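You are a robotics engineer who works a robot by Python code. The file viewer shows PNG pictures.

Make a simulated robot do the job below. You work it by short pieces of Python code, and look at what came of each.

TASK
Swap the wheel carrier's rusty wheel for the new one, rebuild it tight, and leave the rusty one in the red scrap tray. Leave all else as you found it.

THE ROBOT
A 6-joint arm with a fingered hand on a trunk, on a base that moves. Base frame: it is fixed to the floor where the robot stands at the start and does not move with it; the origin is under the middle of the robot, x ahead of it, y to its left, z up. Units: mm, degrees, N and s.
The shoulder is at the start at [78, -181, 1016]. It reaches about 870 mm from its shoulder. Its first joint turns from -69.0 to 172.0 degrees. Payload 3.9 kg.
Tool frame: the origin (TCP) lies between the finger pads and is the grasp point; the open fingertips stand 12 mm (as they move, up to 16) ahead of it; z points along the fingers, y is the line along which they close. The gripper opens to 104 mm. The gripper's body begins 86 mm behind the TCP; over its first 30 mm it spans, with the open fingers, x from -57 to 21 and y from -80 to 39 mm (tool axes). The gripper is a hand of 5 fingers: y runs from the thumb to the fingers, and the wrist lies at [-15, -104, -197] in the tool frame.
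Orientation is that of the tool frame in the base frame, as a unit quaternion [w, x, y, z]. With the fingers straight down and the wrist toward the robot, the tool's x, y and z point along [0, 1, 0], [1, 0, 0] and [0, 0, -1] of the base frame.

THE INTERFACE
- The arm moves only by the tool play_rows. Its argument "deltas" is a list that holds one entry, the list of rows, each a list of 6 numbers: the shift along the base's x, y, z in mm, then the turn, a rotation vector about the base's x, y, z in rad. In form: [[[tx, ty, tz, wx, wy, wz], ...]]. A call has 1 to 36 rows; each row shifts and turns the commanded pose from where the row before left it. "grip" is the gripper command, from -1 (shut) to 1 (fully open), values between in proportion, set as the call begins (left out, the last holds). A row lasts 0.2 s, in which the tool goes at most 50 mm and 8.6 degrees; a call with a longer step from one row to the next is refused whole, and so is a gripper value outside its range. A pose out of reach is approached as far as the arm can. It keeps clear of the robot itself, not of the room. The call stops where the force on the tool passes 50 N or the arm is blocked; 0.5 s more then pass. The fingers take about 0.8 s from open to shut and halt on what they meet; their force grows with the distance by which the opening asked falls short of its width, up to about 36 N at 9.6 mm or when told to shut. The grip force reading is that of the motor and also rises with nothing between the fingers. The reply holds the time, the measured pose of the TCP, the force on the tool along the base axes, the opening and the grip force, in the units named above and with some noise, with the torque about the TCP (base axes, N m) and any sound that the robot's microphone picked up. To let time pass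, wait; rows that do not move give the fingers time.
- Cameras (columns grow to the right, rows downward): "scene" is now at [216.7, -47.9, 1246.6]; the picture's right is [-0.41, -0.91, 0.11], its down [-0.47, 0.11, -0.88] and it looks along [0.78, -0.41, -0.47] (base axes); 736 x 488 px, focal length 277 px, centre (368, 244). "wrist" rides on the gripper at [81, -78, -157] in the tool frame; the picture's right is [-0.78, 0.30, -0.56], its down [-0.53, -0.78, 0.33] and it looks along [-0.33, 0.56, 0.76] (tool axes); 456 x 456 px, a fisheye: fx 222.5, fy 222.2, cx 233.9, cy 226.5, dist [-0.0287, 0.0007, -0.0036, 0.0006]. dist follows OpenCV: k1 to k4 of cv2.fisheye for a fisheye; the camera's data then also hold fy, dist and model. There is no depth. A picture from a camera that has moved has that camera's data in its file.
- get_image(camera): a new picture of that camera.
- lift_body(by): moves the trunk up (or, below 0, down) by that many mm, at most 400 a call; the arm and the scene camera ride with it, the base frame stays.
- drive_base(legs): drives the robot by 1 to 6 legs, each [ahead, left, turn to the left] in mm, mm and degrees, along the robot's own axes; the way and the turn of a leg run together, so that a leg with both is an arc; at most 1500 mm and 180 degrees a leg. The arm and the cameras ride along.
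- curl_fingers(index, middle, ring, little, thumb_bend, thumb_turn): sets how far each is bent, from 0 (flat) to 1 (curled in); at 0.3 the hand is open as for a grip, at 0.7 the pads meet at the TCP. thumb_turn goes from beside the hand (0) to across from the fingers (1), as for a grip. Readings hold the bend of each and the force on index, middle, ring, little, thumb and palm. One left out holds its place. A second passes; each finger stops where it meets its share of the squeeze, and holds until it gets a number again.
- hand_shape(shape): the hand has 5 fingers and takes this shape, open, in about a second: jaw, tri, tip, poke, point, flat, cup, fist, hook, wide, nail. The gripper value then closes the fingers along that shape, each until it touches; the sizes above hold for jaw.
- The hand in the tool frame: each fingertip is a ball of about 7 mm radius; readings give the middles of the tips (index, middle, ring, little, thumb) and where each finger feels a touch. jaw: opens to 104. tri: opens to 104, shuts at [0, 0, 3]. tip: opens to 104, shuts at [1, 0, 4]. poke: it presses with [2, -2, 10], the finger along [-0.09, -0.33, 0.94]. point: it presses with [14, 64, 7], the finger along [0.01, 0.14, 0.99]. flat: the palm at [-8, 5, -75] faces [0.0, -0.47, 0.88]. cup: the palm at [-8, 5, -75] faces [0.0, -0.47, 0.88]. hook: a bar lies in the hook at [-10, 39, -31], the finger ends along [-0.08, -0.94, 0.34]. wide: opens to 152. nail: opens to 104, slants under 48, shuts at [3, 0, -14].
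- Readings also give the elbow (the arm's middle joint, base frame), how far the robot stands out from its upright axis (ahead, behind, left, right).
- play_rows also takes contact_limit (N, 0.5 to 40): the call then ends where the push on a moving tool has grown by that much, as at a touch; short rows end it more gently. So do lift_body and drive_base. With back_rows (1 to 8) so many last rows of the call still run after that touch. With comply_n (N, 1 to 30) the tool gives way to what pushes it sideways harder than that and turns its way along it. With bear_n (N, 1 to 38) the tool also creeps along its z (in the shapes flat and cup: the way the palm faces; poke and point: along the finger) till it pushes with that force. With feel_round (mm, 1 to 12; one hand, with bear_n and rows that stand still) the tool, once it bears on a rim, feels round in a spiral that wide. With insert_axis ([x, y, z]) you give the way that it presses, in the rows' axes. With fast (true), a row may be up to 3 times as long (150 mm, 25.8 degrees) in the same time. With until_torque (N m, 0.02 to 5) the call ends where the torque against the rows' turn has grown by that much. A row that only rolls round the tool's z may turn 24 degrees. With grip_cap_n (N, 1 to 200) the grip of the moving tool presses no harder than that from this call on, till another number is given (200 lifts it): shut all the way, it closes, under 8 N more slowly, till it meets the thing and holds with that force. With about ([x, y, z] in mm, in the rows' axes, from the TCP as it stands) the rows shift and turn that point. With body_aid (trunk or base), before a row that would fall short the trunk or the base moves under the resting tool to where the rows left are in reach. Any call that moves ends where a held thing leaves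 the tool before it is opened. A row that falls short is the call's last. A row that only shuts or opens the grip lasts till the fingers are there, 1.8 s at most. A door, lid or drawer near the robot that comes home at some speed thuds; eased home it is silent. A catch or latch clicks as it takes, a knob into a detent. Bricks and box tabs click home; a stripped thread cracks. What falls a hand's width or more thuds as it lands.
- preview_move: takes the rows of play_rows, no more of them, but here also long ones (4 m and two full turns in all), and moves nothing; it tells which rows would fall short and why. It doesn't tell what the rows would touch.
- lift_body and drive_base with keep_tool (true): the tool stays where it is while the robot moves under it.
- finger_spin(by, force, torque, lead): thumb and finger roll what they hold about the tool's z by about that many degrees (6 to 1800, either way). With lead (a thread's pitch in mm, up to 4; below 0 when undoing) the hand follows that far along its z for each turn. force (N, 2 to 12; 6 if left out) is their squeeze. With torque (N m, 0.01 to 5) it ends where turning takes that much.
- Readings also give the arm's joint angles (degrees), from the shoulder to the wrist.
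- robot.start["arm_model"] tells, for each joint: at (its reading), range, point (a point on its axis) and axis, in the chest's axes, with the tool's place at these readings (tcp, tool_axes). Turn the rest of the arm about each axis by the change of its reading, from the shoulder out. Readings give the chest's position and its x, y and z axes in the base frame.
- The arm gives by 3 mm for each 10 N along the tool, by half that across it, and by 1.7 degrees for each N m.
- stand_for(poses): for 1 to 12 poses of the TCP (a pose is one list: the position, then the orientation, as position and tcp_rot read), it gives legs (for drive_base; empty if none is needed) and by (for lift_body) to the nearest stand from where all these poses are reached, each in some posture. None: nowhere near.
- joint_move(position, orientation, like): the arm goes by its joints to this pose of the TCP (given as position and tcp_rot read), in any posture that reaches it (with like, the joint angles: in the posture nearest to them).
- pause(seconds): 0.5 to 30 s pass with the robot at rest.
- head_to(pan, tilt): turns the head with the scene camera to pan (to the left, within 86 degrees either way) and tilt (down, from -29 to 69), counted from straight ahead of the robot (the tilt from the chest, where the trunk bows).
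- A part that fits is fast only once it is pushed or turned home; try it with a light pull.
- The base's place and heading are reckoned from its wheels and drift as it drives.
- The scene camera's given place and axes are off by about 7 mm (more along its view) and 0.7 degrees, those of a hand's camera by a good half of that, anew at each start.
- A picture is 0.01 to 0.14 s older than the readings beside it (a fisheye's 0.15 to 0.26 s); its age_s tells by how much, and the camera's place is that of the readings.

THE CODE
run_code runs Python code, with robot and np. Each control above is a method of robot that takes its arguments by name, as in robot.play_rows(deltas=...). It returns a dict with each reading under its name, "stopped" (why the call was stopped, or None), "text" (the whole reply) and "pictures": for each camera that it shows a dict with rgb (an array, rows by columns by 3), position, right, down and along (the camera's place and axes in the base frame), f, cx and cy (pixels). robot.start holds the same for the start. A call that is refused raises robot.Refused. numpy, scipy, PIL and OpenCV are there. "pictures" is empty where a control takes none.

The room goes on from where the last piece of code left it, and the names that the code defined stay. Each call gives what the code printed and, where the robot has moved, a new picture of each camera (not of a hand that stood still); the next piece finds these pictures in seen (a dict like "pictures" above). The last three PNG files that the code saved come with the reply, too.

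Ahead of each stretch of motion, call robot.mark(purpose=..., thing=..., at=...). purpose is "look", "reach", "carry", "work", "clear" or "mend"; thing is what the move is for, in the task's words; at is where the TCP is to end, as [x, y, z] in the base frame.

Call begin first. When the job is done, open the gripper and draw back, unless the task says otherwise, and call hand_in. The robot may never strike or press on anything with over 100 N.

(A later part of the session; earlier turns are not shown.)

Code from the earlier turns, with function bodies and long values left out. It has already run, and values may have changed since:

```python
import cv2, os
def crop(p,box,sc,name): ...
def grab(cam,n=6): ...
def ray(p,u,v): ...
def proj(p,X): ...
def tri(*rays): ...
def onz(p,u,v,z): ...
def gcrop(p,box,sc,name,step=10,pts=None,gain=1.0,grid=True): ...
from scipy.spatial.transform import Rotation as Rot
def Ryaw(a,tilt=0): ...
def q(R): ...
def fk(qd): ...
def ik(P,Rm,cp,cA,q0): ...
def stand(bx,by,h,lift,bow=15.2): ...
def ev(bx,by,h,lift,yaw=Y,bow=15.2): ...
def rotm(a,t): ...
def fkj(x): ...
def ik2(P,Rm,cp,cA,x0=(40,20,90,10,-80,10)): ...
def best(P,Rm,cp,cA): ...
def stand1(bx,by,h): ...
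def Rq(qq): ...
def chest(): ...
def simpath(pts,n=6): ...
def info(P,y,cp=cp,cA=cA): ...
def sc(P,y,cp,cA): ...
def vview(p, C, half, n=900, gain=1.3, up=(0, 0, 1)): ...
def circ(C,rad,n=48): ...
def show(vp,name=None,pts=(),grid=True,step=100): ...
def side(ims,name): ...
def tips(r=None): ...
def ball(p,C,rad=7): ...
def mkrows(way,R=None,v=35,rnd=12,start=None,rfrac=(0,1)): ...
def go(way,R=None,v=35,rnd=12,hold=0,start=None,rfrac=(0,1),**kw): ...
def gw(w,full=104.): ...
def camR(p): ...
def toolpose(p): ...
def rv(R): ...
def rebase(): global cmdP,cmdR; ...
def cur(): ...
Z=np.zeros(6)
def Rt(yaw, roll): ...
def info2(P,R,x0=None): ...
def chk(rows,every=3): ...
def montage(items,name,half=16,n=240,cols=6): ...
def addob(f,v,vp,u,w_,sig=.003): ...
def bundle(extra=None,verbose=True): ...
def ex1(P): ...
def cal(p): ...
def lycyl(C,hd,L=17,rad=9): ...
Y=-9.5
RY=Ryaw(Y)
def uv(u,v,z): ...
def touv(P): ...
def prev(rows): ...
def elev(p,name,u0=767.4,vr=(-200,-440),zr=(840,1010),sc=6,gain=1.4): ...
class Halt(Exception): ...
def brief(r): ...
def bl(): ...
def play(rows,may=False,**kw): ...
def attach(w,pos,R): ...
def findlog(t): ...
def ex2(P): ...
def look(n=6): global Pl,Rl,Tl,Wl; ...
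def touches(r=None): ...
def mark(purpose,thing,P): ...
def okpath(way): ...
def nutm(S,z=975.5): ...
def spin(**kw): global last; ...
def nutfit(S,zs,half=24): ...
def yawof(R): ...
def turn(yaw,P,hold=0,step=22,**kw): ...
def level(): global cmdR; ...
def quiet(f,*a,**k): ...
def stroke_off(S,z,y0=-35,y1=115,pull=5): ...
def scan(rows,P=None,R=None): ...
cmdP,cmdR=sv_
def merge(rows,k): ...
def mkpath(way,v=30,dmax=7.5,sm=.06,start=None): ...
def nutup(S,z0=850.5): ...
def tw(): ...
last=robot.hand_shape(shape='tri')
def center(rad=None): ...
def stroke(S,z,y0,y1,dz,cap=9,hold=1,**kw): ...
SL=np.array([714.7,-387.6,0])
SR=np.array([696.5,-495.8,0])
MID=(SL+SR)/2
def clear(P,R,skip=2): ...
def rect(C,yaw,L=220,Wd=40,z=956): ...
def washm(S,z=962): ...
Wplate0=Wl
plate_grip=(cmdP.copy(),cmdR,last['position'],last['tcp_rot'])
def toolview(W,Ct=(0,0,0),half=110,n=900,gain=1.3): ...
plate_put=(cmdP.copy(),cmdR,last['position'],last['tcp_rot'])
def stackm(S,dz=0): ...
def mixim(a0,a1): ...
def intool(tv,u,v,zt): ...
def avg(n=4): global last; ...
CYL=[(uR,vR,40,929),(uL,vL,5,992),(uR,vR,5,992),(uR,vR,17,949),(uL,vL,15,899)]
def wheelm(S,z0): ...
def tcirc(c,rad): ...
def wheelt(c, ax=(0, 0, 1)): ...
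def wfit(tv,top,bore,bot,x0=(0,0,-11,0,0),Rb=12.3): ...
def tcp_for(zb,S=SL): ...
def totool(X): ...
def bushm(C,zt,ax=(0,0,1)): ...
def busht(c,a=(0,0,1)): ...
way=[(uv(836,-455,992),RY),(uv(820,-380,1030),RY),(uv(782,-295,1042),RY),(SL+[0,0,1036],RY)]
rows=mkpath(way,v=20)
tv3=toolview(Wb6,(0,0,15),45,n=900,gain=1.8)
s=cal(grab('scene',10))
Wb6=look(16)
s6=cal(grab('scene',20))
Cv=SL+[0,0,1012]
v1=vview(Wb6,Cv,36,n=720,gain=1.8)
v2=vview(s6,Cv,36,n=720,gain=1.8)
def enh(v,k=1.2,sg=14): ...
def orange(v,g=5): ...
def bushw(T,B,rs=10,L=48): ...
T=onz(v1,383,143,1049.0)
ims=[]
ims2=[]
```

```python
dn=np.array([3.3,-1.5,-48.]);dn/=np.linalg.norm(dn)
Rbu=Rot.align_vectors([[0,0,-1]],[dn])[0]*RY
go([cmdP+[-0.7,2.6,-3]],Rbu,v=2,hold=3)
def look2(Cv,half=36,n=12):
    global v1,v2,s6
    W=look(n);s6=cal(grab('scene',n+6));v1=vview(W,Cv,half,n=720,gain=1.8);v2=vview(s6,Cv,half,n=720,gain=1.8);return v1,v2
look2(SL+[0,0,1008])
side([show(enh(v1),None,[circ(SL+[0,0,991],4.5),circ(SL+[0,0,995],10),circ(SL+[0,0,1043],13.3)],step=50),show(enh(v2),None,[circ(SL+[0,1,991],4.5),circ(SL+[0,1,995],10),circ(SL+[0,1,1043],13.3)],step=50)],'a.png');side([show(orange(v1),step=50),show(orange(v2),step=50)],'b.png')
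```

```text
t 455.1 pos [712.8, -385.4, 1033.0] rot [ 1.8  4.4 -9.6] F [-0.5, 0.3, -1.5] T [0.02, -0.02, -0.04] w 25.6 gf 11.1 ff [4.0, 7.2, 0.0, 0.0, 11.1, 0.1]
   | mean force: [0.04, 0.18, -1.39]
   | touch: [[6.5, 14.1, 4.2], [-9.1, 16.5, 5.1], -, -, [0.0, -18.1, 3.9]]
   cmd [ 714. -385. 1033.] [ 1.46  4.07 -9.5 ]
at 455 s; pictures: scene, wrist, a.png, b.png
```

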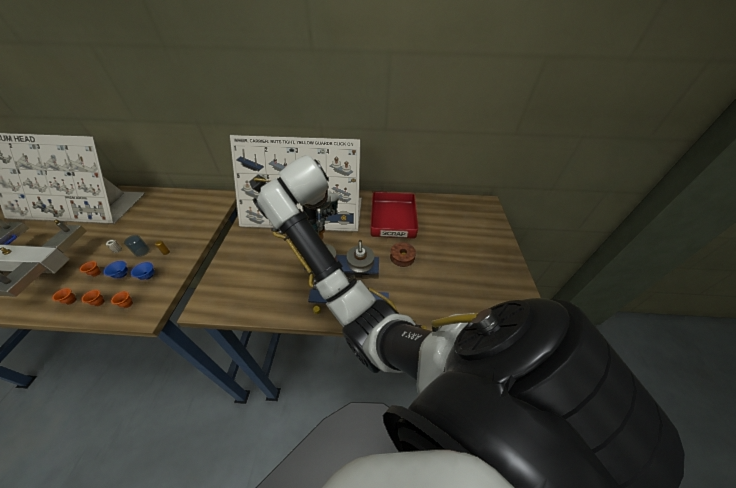

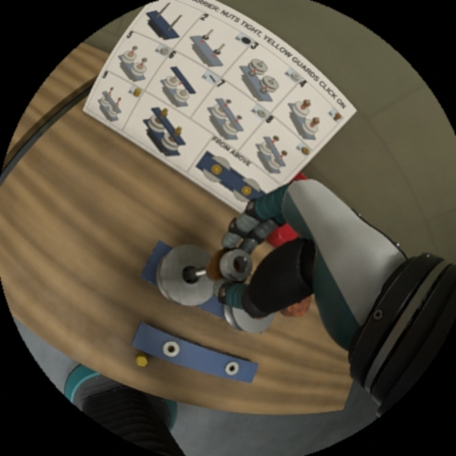

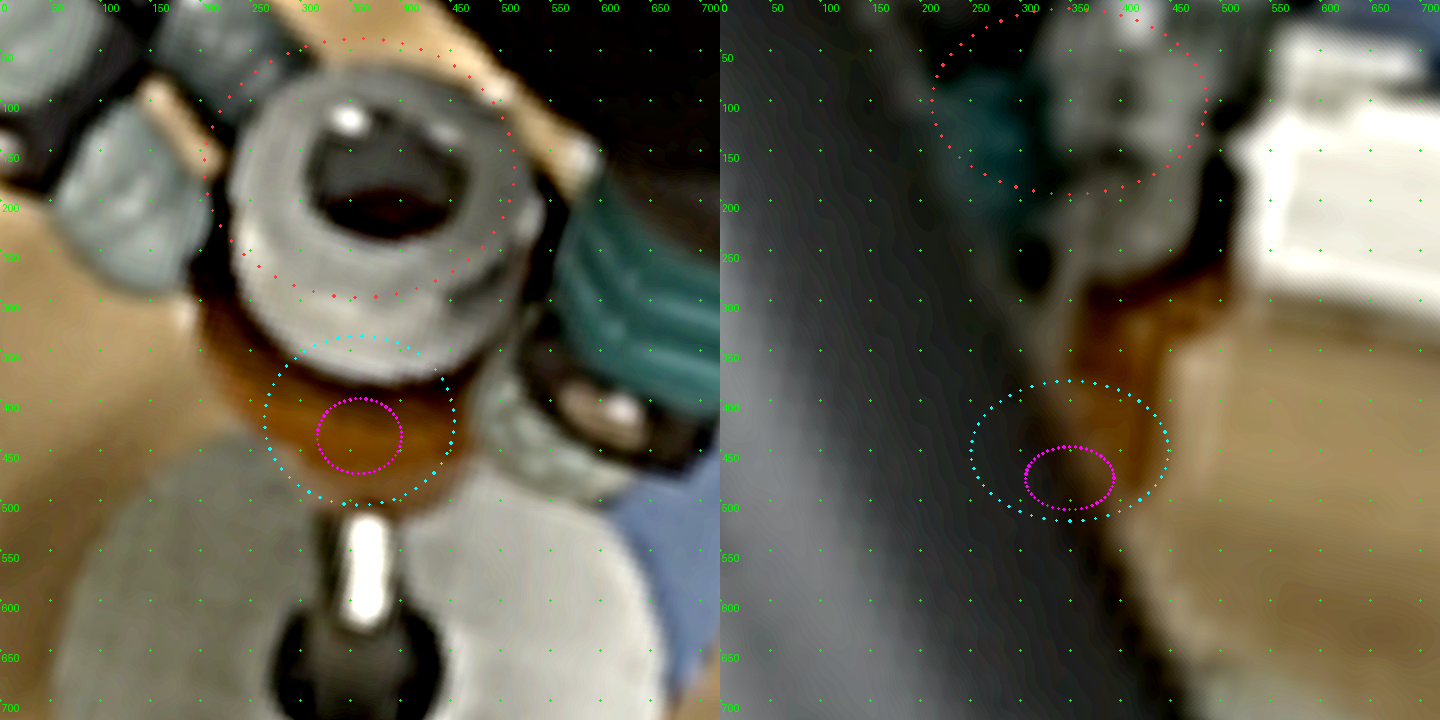

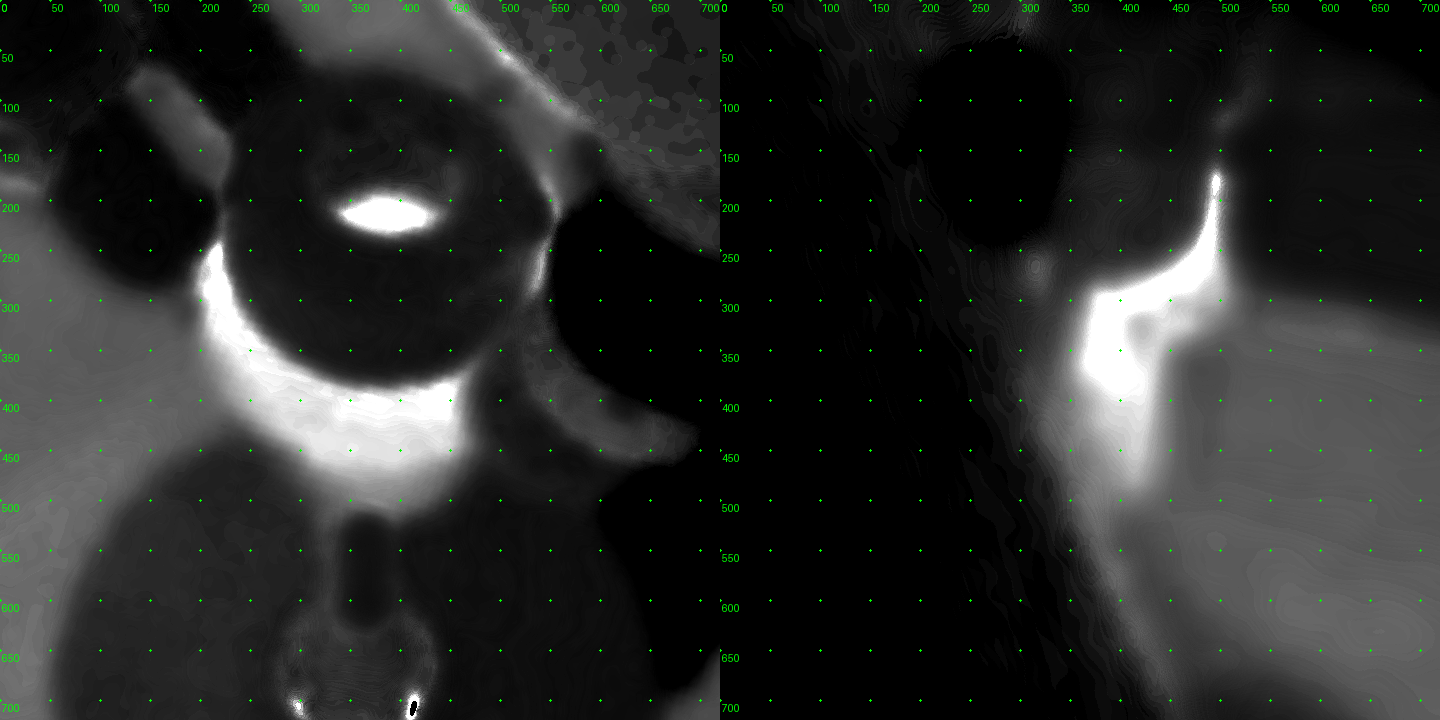

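```python
p=cmdP+[2.0,-0.4,0]
r=go([p+[0,0,-1.5]],v=2)
r=go([p+[0,0,-30]],v=3,contact_limit=2,hold=2,may=True)
look2(SL+[0,0,985])
z=Pl[2]
side([show(enh(v1),None,[circ(SL+[0,0,991],4.5),circ(SL+[0,0,z-38],10),circ(SL+[0,0,z+10],13.3)],step=50),show(enh(v2),None,[circ(SL+[0,1,991],4.5),circ(SL+[0,1,z-38],10),circ(SL+[0,1,z+10],13.3)],step=50)],'a.png')
```

```text
t 455.9 pos [717.1, -384.9, 1031.5] rot [ 1.8  4.4 -9.6] F [0.0, 0.4, -1.2] T [-0.04, 0.03, 0.02] w 25.6 gf 10.9 ff [3.8, 7.1, 0.0, 0.0, 11.1, 0.0]
   | touch: [[6.3, 13.7, 4.0], [-8.9, 16.0, 5.1], -, -, [-0.5, -17.9, 3.8]]
   cmd [ 716.  -385.4 1031.5] [ 1.46  4.07 -9.5 ]
t 459.5 pos [717.0, -385.3, 1003.4] rot [ 1.8  4.4 -9.6] F [0.4, -0.8, -1.5] T [-0.02, 0.0, 0.01] w 25.6 gf 10.7 ff [3.9, 7.2, 0.0, 0.1, 11.1, 0.0]
   | mean force: [-0.08, 0.11, -1.18]
   | touch: [[6.4, 14.4, 3.1], [-8.7, 15.5, 5.3], -, -, [0.4, -18.0, 4.5]]
   cmd [ 716.  -385.4 1003. ] [ 1.46  4.07 -9.5 ]
at 460 s; pictures: scene, wrist, a.png
```

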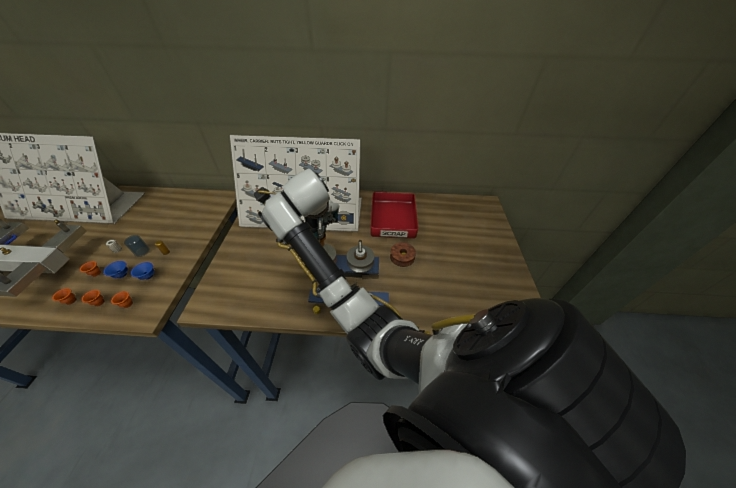

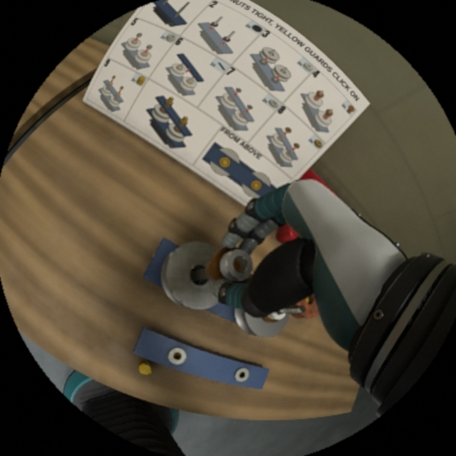

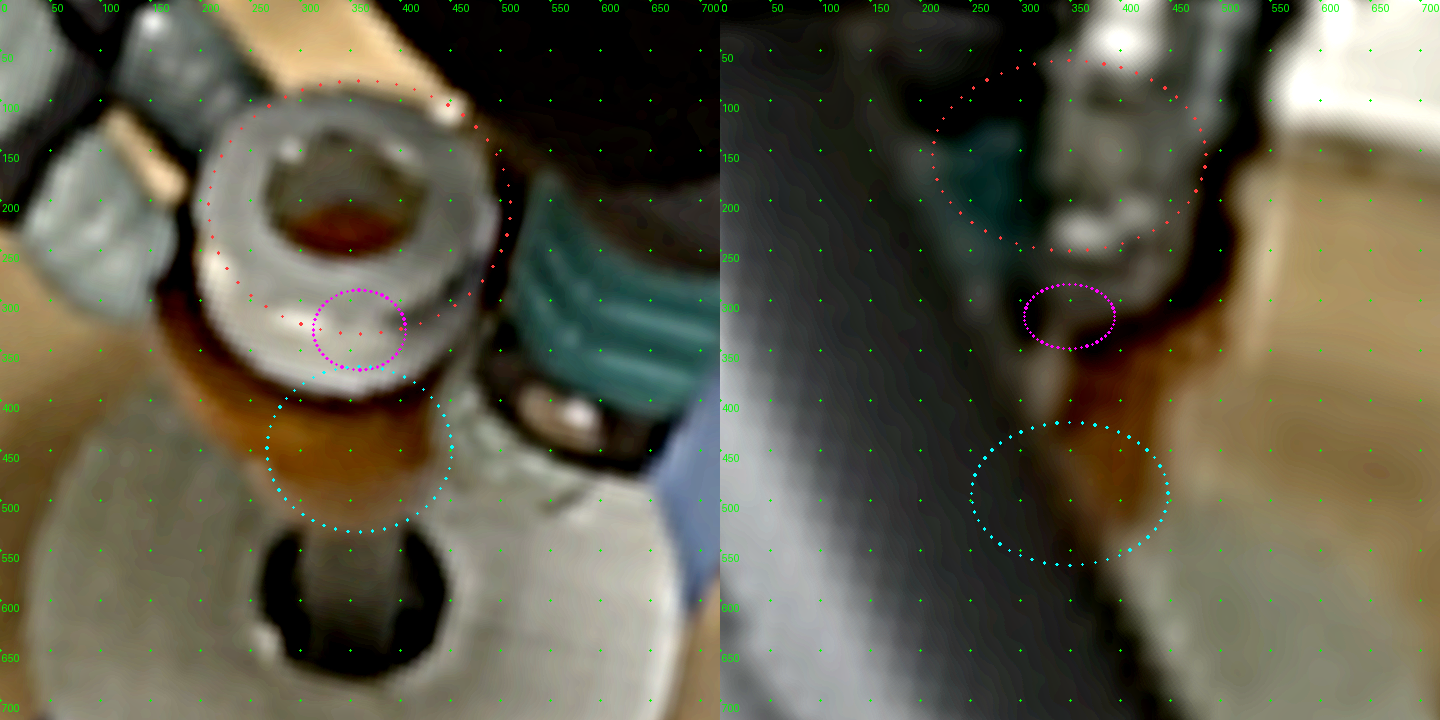

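```python
p=cmdP+[-0.1,-0.8,0];p[2]=0
r=go([p+[0,0,998],p+[0,0,942]],v=6,contact_limit=2.5,hold=2,may=True)
look2(SL+[0,0,945],45)
z=Pl[2]
side([show(enh(v1),None,[circ(SL+[0,0,991],4.5),circ(SL+[0,0,928],40),circ(SL+[0,0,z+10],13.3)],step=50),show(enh(v2),None,[circ(SL+[0,1,991],4.5),circ(SL+[0,1,928],40),circ(SL+[0,1,z+10],13.3)],step=50)],'a.png')
```

```text
t 463.4 pos [716.0, -387.1, 941.7] rot [ 1.8  4.4 -9.6] F [1.1, 0.7, -0.9] T [0.0, -0.05, 0.01] w 25.0 gf 11.0 ff [5.5, 6.7, 0.0, 0.0, 9.8, 0.1]
   | mean force: [1.26, 0.9, -0.68]
   | touch: [[6.2, 13.5, 4.4], [-8.1, 16.5, 4.6], -, -, [0.4, -18.3, 5.3]]
   cmd [ 715.9 -386.2  942. ] [ 1.46  4.07 -9.5 ]
at 463 s; pictures: scene, wrist, a.png
```

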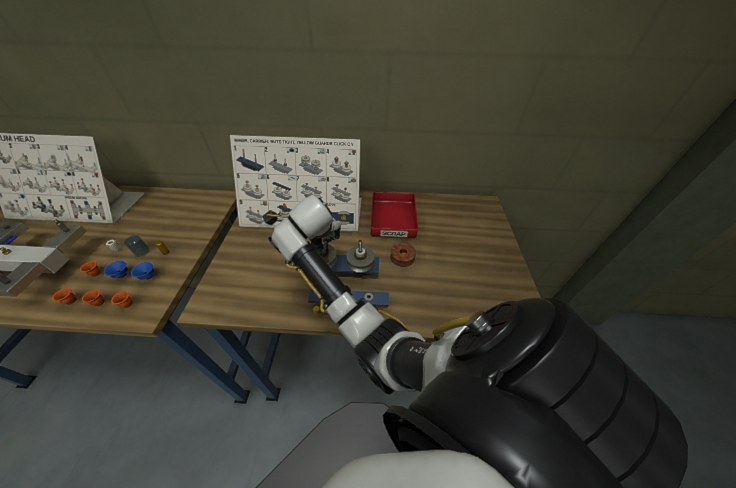

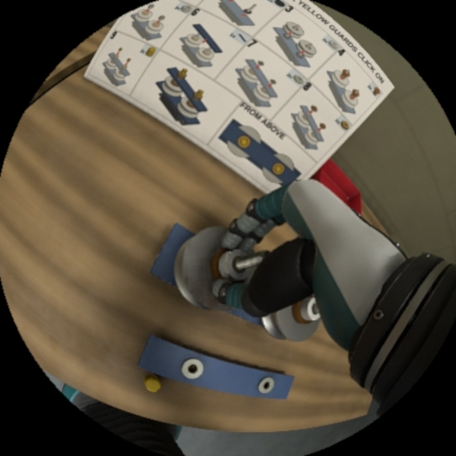

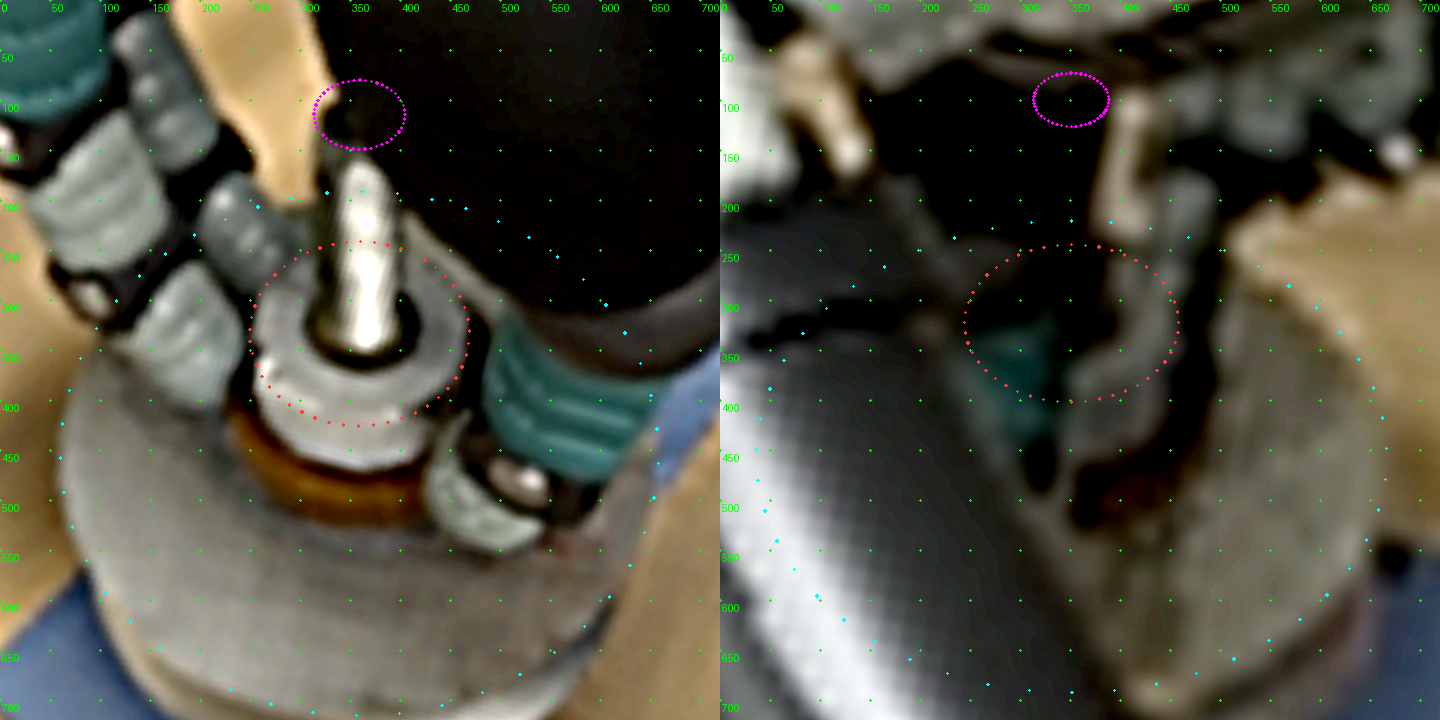

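```python
go([cmdP+[0.3,0.3,-1.5]],v=2,may=True)
mark('clear','bush',SL+[0,0,1008])
play([Z,Z],grip=gw(56),may=True)
go([SL+[0,0,965],SL+[0,0,1008]],RY,v=25,hold=2)
look2(SL+[0,0,940],50)
def stackm(S,dz=0): return [circ(S+[0,0,928+dz],40),circ(S+[0,0,936+dz],17.5),circ(S+[0,0,948+dz],13.3),circ(S+[0,0,991],4.5),circ(S+[0,0,928+dz],17.5)]
side([show(v1,None,stackm(SL),grid=False),show(v2,None,stackm(SL),grid=False)],'a.png')
```

```text
t 464.1 pos [716.1, -385.8, 939.5] rot [ 1.7  4.3 -9.6] F [1.2, 0.1, -1.1] T [-0.03, -0.01, -0.02] w 25.0 gf 11.4 ff [4.4, 7.9, 0.0, 0.1, 9.9, 0.0]
   | touch: [[6.2, 13.5, 3.8], [-7.8, 16.3, 5.9], -, -, [-0.5, -19.1, 5.4]]
   cmd [ 716.2 -385.9  940.5] [ 1.46  4.07 -9.5 ]
t 465.8 pos [719.0, -386.0, 940.7] rot [ 1.7  4.1 -9.6] F [1.9, -0.4, 0.9] T [-0.02, -0.1, 0.02] w 58.6 gf 0.2 ff [0.1, 2.5, 0.1, 0.1, 0.0, 0.0]
   | mean force: [0.47, -0.04, 0.58]
   | touch: [-, [-5.4, 37.3, 12.2], -, -, -]
   cmd [ 716.2 -385.9  940.5] [ 1.46  4.07 -9.5 ]
t 467.4 pos [715.3, -387.0, 1008.8] rot [ 0.7  0.4 -9.6] F [0.0, 0.1, -0.6] T [0.01, 0.02, -0.01] w 56.5 gf 0.2 ff [0.1, 0.1, 0.0, 0.0, 0.1, 0.0]
   | mean force: [-0.01, -0.29, -0.06]
   cmd [ 714.7 -387.6 1008. ] [-0.  -0.  -9.5]
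at 467 s; pictures: scene, wrist, a.png
```

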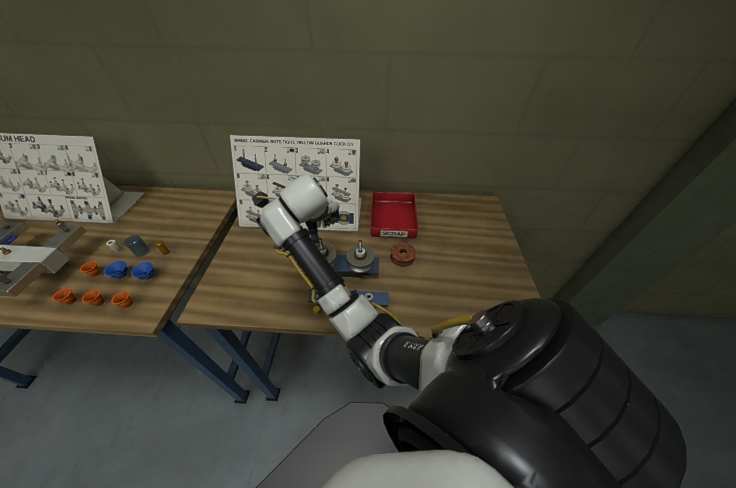

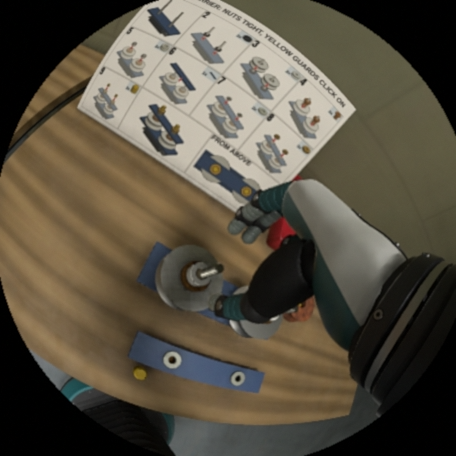

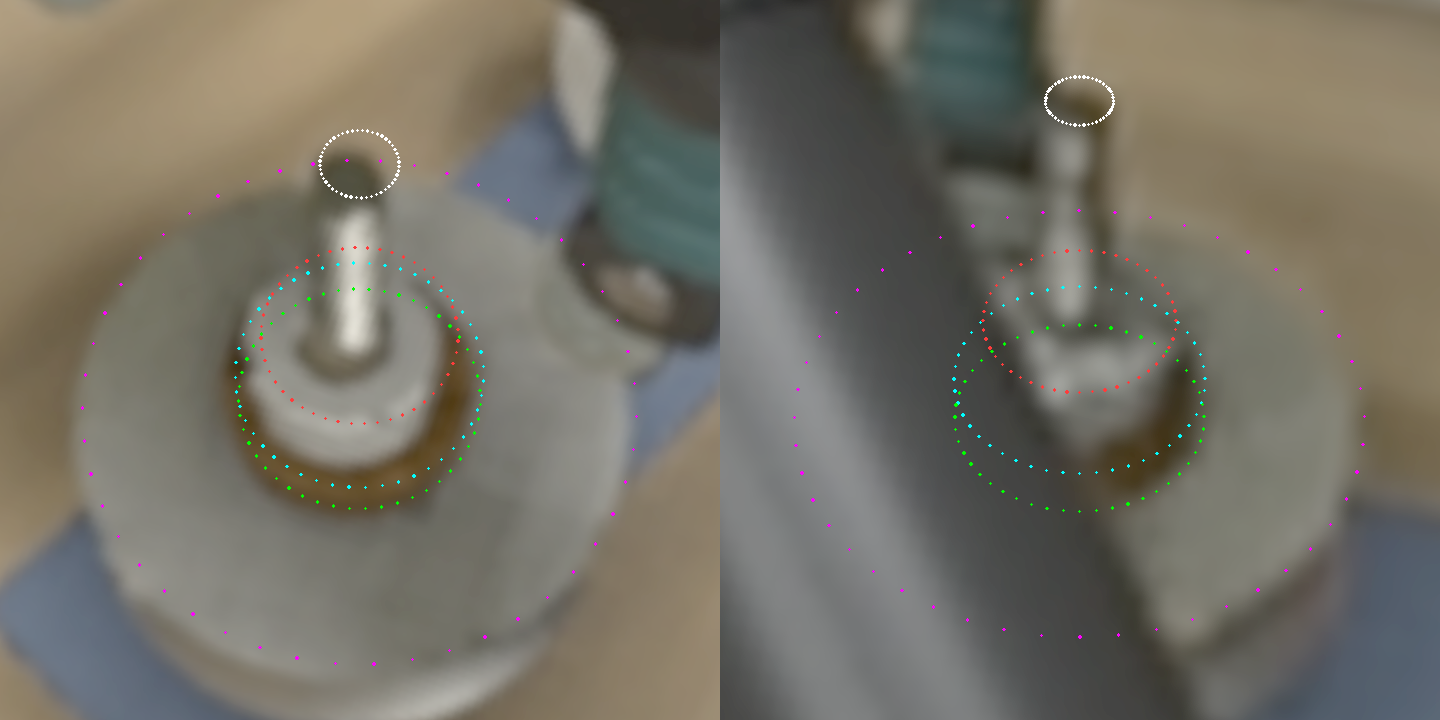

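```python
CYL.append((768.9,-264.3,17,949))
print(plate_put,plate_grip)
PP=np.array([597.1,-455.0,872.5])
way=[(uv(735,-290,1006),RY),(uv(672,-338,960),RY),(PP+[0,0,45],RY),(PP+[0,0,28],RY)]
rows=mkpath(way,v=30);print(scan(rows));chk(rows,0)
mark('reach','top plate',PP)
play(rows+[Z]*3)
W=look(8)
def platem(C,yaw,zt):
    b=np.array([-np.sin(np.radians(yaw)),np.cos(np.radians(yaw)),0]);C=np.array([C[0],C[1],0.])
    return [rect(C,yaw,z=zt)]+[np.vstack([circ(C+s*54.85*b+[0,0,zt+6],r) for s in(1,-1)]) for r in(12,5.5)]+[rect(C,yaw,z=zt-8)]
vp=vview(W,PP,130,n=1200,gain=1.5);show(vp,'a.png',platem(PP,Y,872.5))
```

```text
(array([ 597.1, -455. ,  872.5]), Rotation.from_matrix(array([[ 0.17048511,  0.98534956,  0.00459014],
                            [ 0.98534956, -0.17050312,  0.00386412],
                            [ 0.00459014,  0.00386412, -0.999982  ]])), [597.0, -455.5, 874.0], [0.001, 0.764, 0.645, 0.003]) (array([ 705.6, -441.7,  954.5]), Rotation.from_matrix(array([[ 1.65047606e-01,  9.86285602e-01,  2.20441996e-34],
                            [ 9.86285602e-01, -1.65047606e-01,  1.12196353e-34],
                            [ 1.47041071e-34,  1.98901027e-34, -1.00000000e+00]])), [704.2, -444.1, 955.3], [0.001, 0.764, 0.645, 0.005])
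[62. 21.]
rows 9 margin 18 sv 105 end [ -4.   5. 113. -22. -83.  47.]
t 470.6 pos [597.2, -452.9, 902.2] rot [ 0.7  0.4 -9.6] F [0.8, -0.7, -0.2] T [0.01, 0.02, 0.0] w 56.5 gf 0.0 ff [0.0, 0.0, 0.0, 0.0, 0.1, 0.1]
   | mean force: [0.08, -0.04, -0.25]
   cmd [ 597.1 -455.   900.5] [-0.  -0.  -9.5]
at 471 s; pictures: scene, wrist, a.png
```

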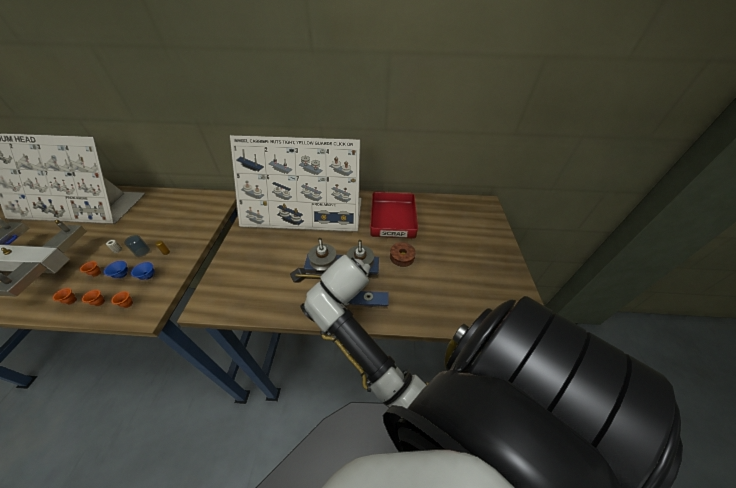

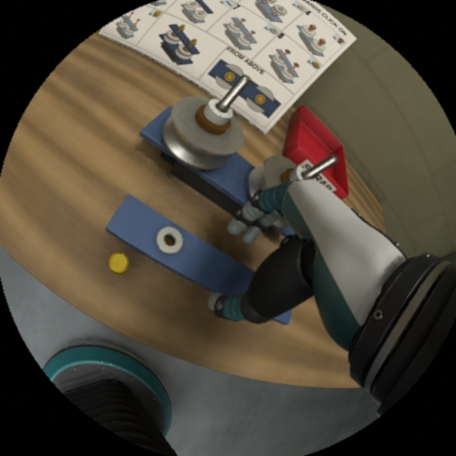

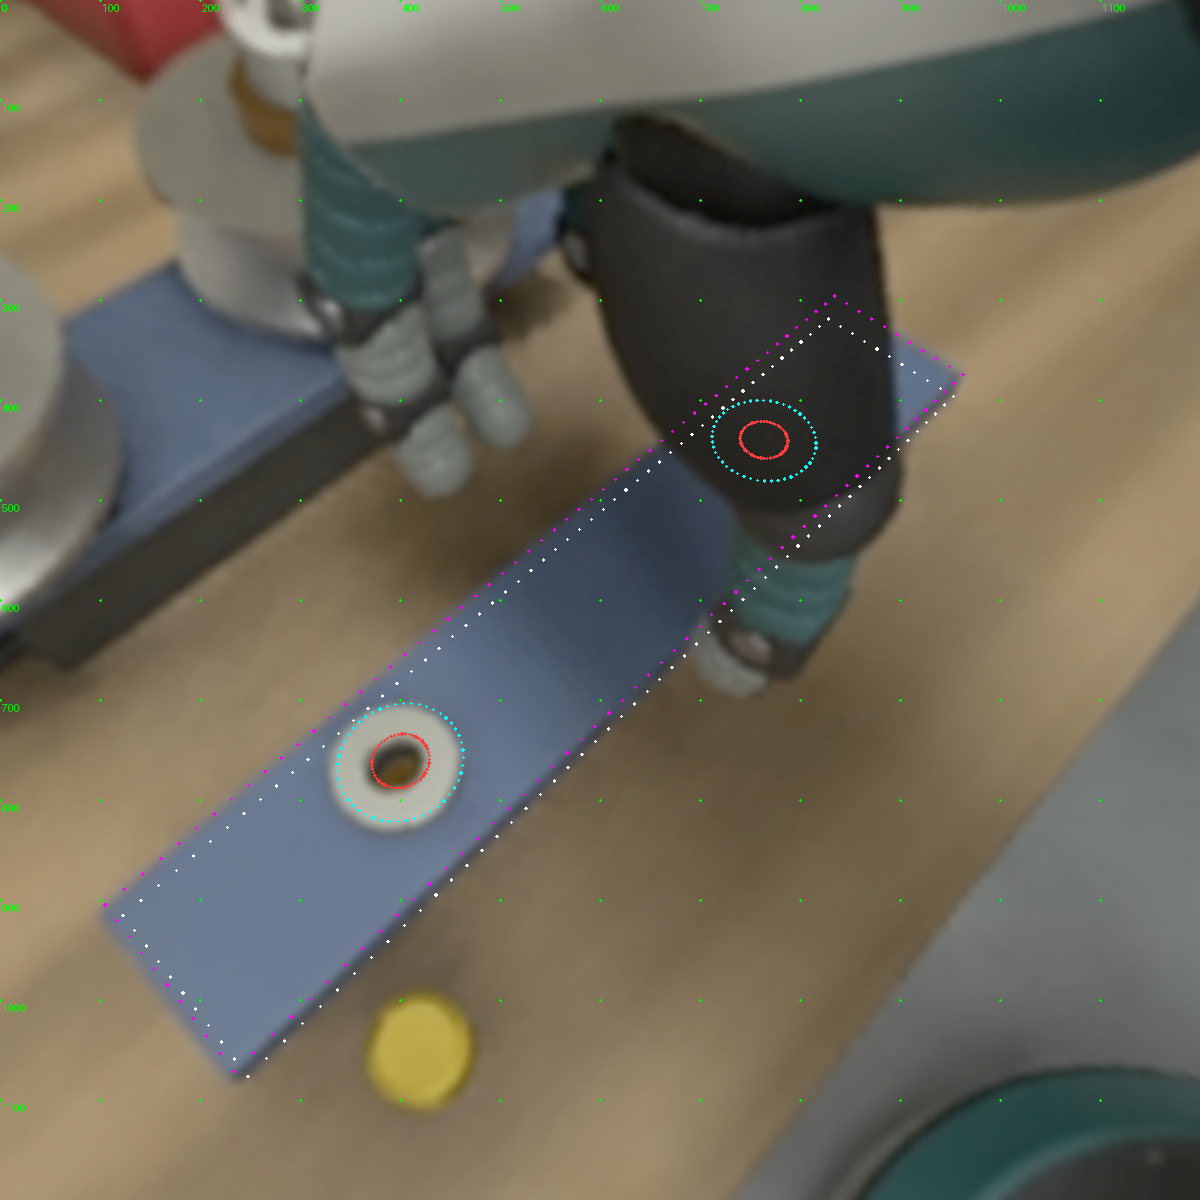

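```python
go([PP+[0,0,-0.3]],v=14,hold=3)
W=look(8)
a0=toolview(Wplate0,(20,0,0),110,n=900);a1=toolview(W,(20,0,0),110,n=900)
side([show(a0),mixim(a0,a1)],'a.png')
```

```text
t 472.1 pos [596.5, -454.2, 872.2] rot [ 0.6  0.3 -9.6] F [0.9, -0.2, -0.1] T [0.0, 0.0, 0.0] w 56.5 gf 0.2 ff [0.0, 0.0, 0.0, 0.0, 0.0, 0.1]
   | mean force: [-0.07, 0.26, 0.25]
   cmd [ 597.1 -455.   872.2] [-0.  -0.  -9.5]
at 472 s; pictures: scene, wrist, a.png
```

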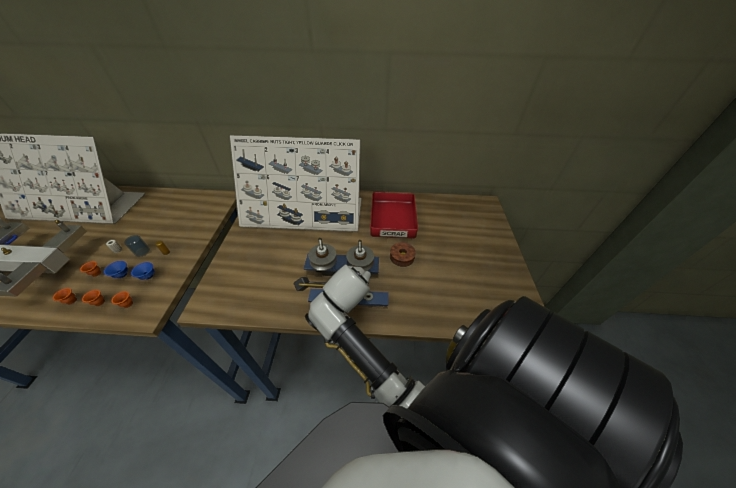

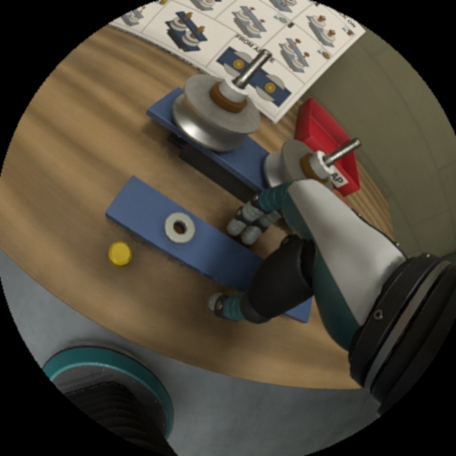

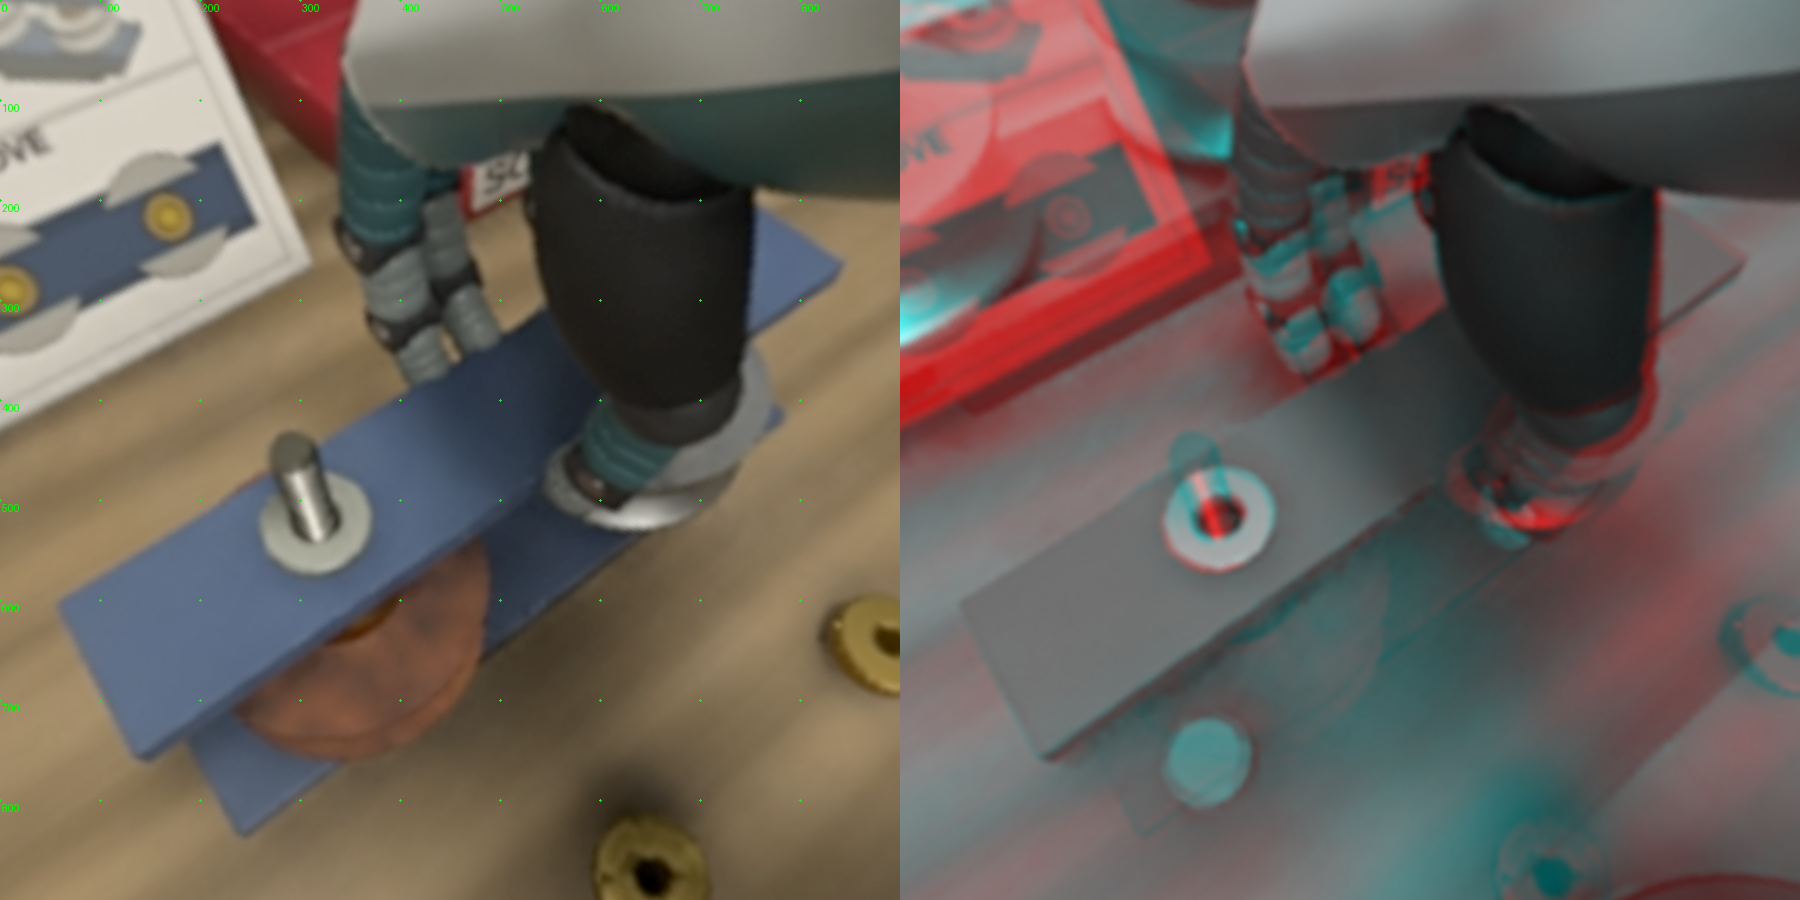

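```python
play([Z,Z,Z],grip=-1,grip_cap_n=20)
mark('carry','top plate',MID+[0,0,955])
go([cmdP+[0,0,14]],v=6,hold=1)
W=look(6);a1=toolview(W,(20,0,0),110,n=900);im1=mixim(a0,a1)
print(last['grip_width'],last['finger forces'])
side([im1],'a.png')
```

```text
t 474.0 pos [596.6, -454.6, 872.1] rot [ 0.2  0.4 -9.4] F [0.8, -0.1, -0.3] T [0.01, 0.01, 0.03] w 32.9 gf 19.9 ff [9.5, 8.9, 0.1, 0.0, 17.9, 0.0]
   | mean force: [0.76, 0.04, 0.1]
   | touch: [[8.8, 18.9, 3.5], [-8.9, 18.9, 4.3], -, -, [-0.3, -21.5, 3.0]]
   cmd [ 597.1 -455.   872.2] [-0.  -0.  -9.5]
t 475.2 pos [599.3, -455.2, 885.8] rot [ 0.2  0.4 -9.5] F [-0.8, 0.4, -5.4] T [-0.03, -0.01, 0.02] w 32.5 gf 20.0 ff [9.7, 9.5, 0.1, 0.0, 18.9, 0.0]
   | touch: [[9.1, 19.1, 4.2], [-8.8, 18.7, 3.6], -, -, [0.1, -20.6, 2.9]]
   cmd [ 597.1 -455.   886.2] [-0.  -0.  -9.5]
32.5 [9.7, 9.5, 0.1, 0.0, 18.9, 0.0]
at 475 s; pictures: scene, wrist, a.png
```

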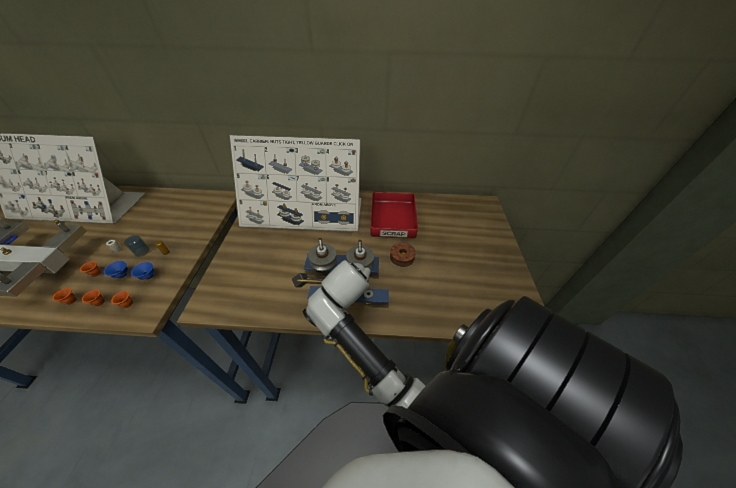

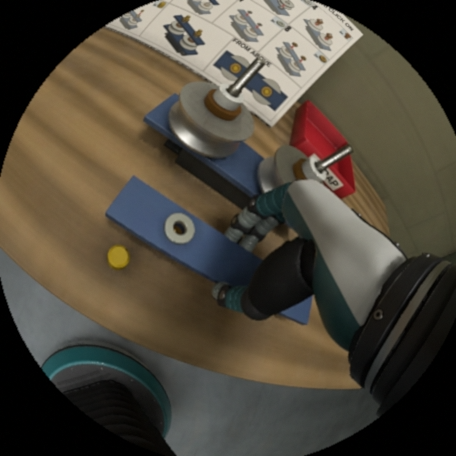

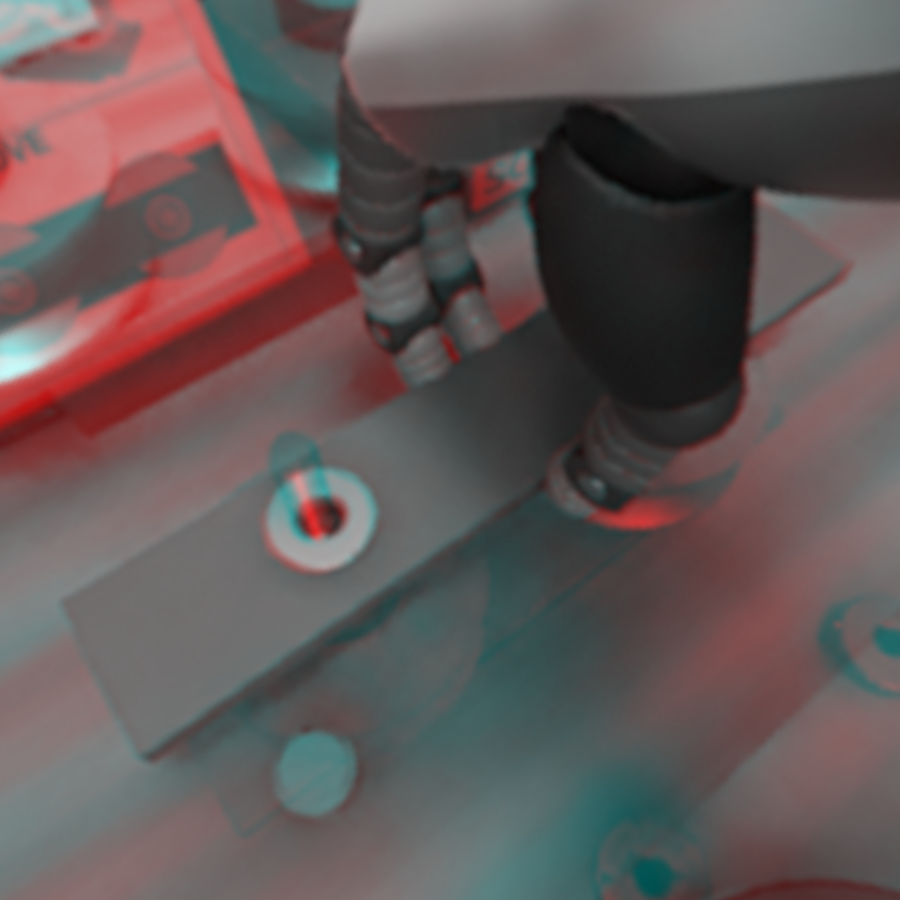

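```python
way=[(uv(668,-345,940),RY),(uv(690,-333,1005),RY),(uv(745,-320,1014),RY),(MID+[0,0,1008],RY),(MID+[0,0,1003],RY)]
rows=mkpath(way,v=17);chk(rows,0)
play(rows+[Z]*3)
W=look(10);a1=toolview(W,(20,0,0),110,n=900)
s=cal(grab('scene',12))
side([mixim(a0,a1),show(vview(s,MID+[0,0,985],130,n=900,gain=1.6),None,platem(Pl,Y,Pl[2]+1)[:3]+[np.vstack([circ(S+[0,0,991],4.5) for S in(SL,SR)])],grid=False)],'a.png')
show(vview(W,MID+[0,0,985],130,n=1100,gain=1.6),'b.png',[np.vstack([circ(S+[0,0,991],4.5) for S in(SL,SR)])]+stackm(SL)[:3]+stackm(SR)[:1])
```

```text
rows 15 margin 14 sv 97 end [ 18.  15. 104. -11. -96.  42.]
t 479.4 pos [706.1, -441.2, 1003.7] rot [ 0.2  0.4 -9.5] F [-0.3, -0.1, -4.9] T [0.03, -0.01, -0.01] w 32.1 gf 20.2 ff [8.8, 9.3, 0.1, 0.1, 18.0, 0.0]
   | mean force: [-0.33, 0.03, -5.69]
   | touch: [[7.7, 18.9, 3.9], [-8.8, 18.4, 3.7], -, -, [-1.2, -20.8, 3.4]]
   cmd [ 705.6 -441.7 1003. ] [ 0.  -0.  -9.5]
at 479 s; pictures: scene, wrist, a.png, b.png
```

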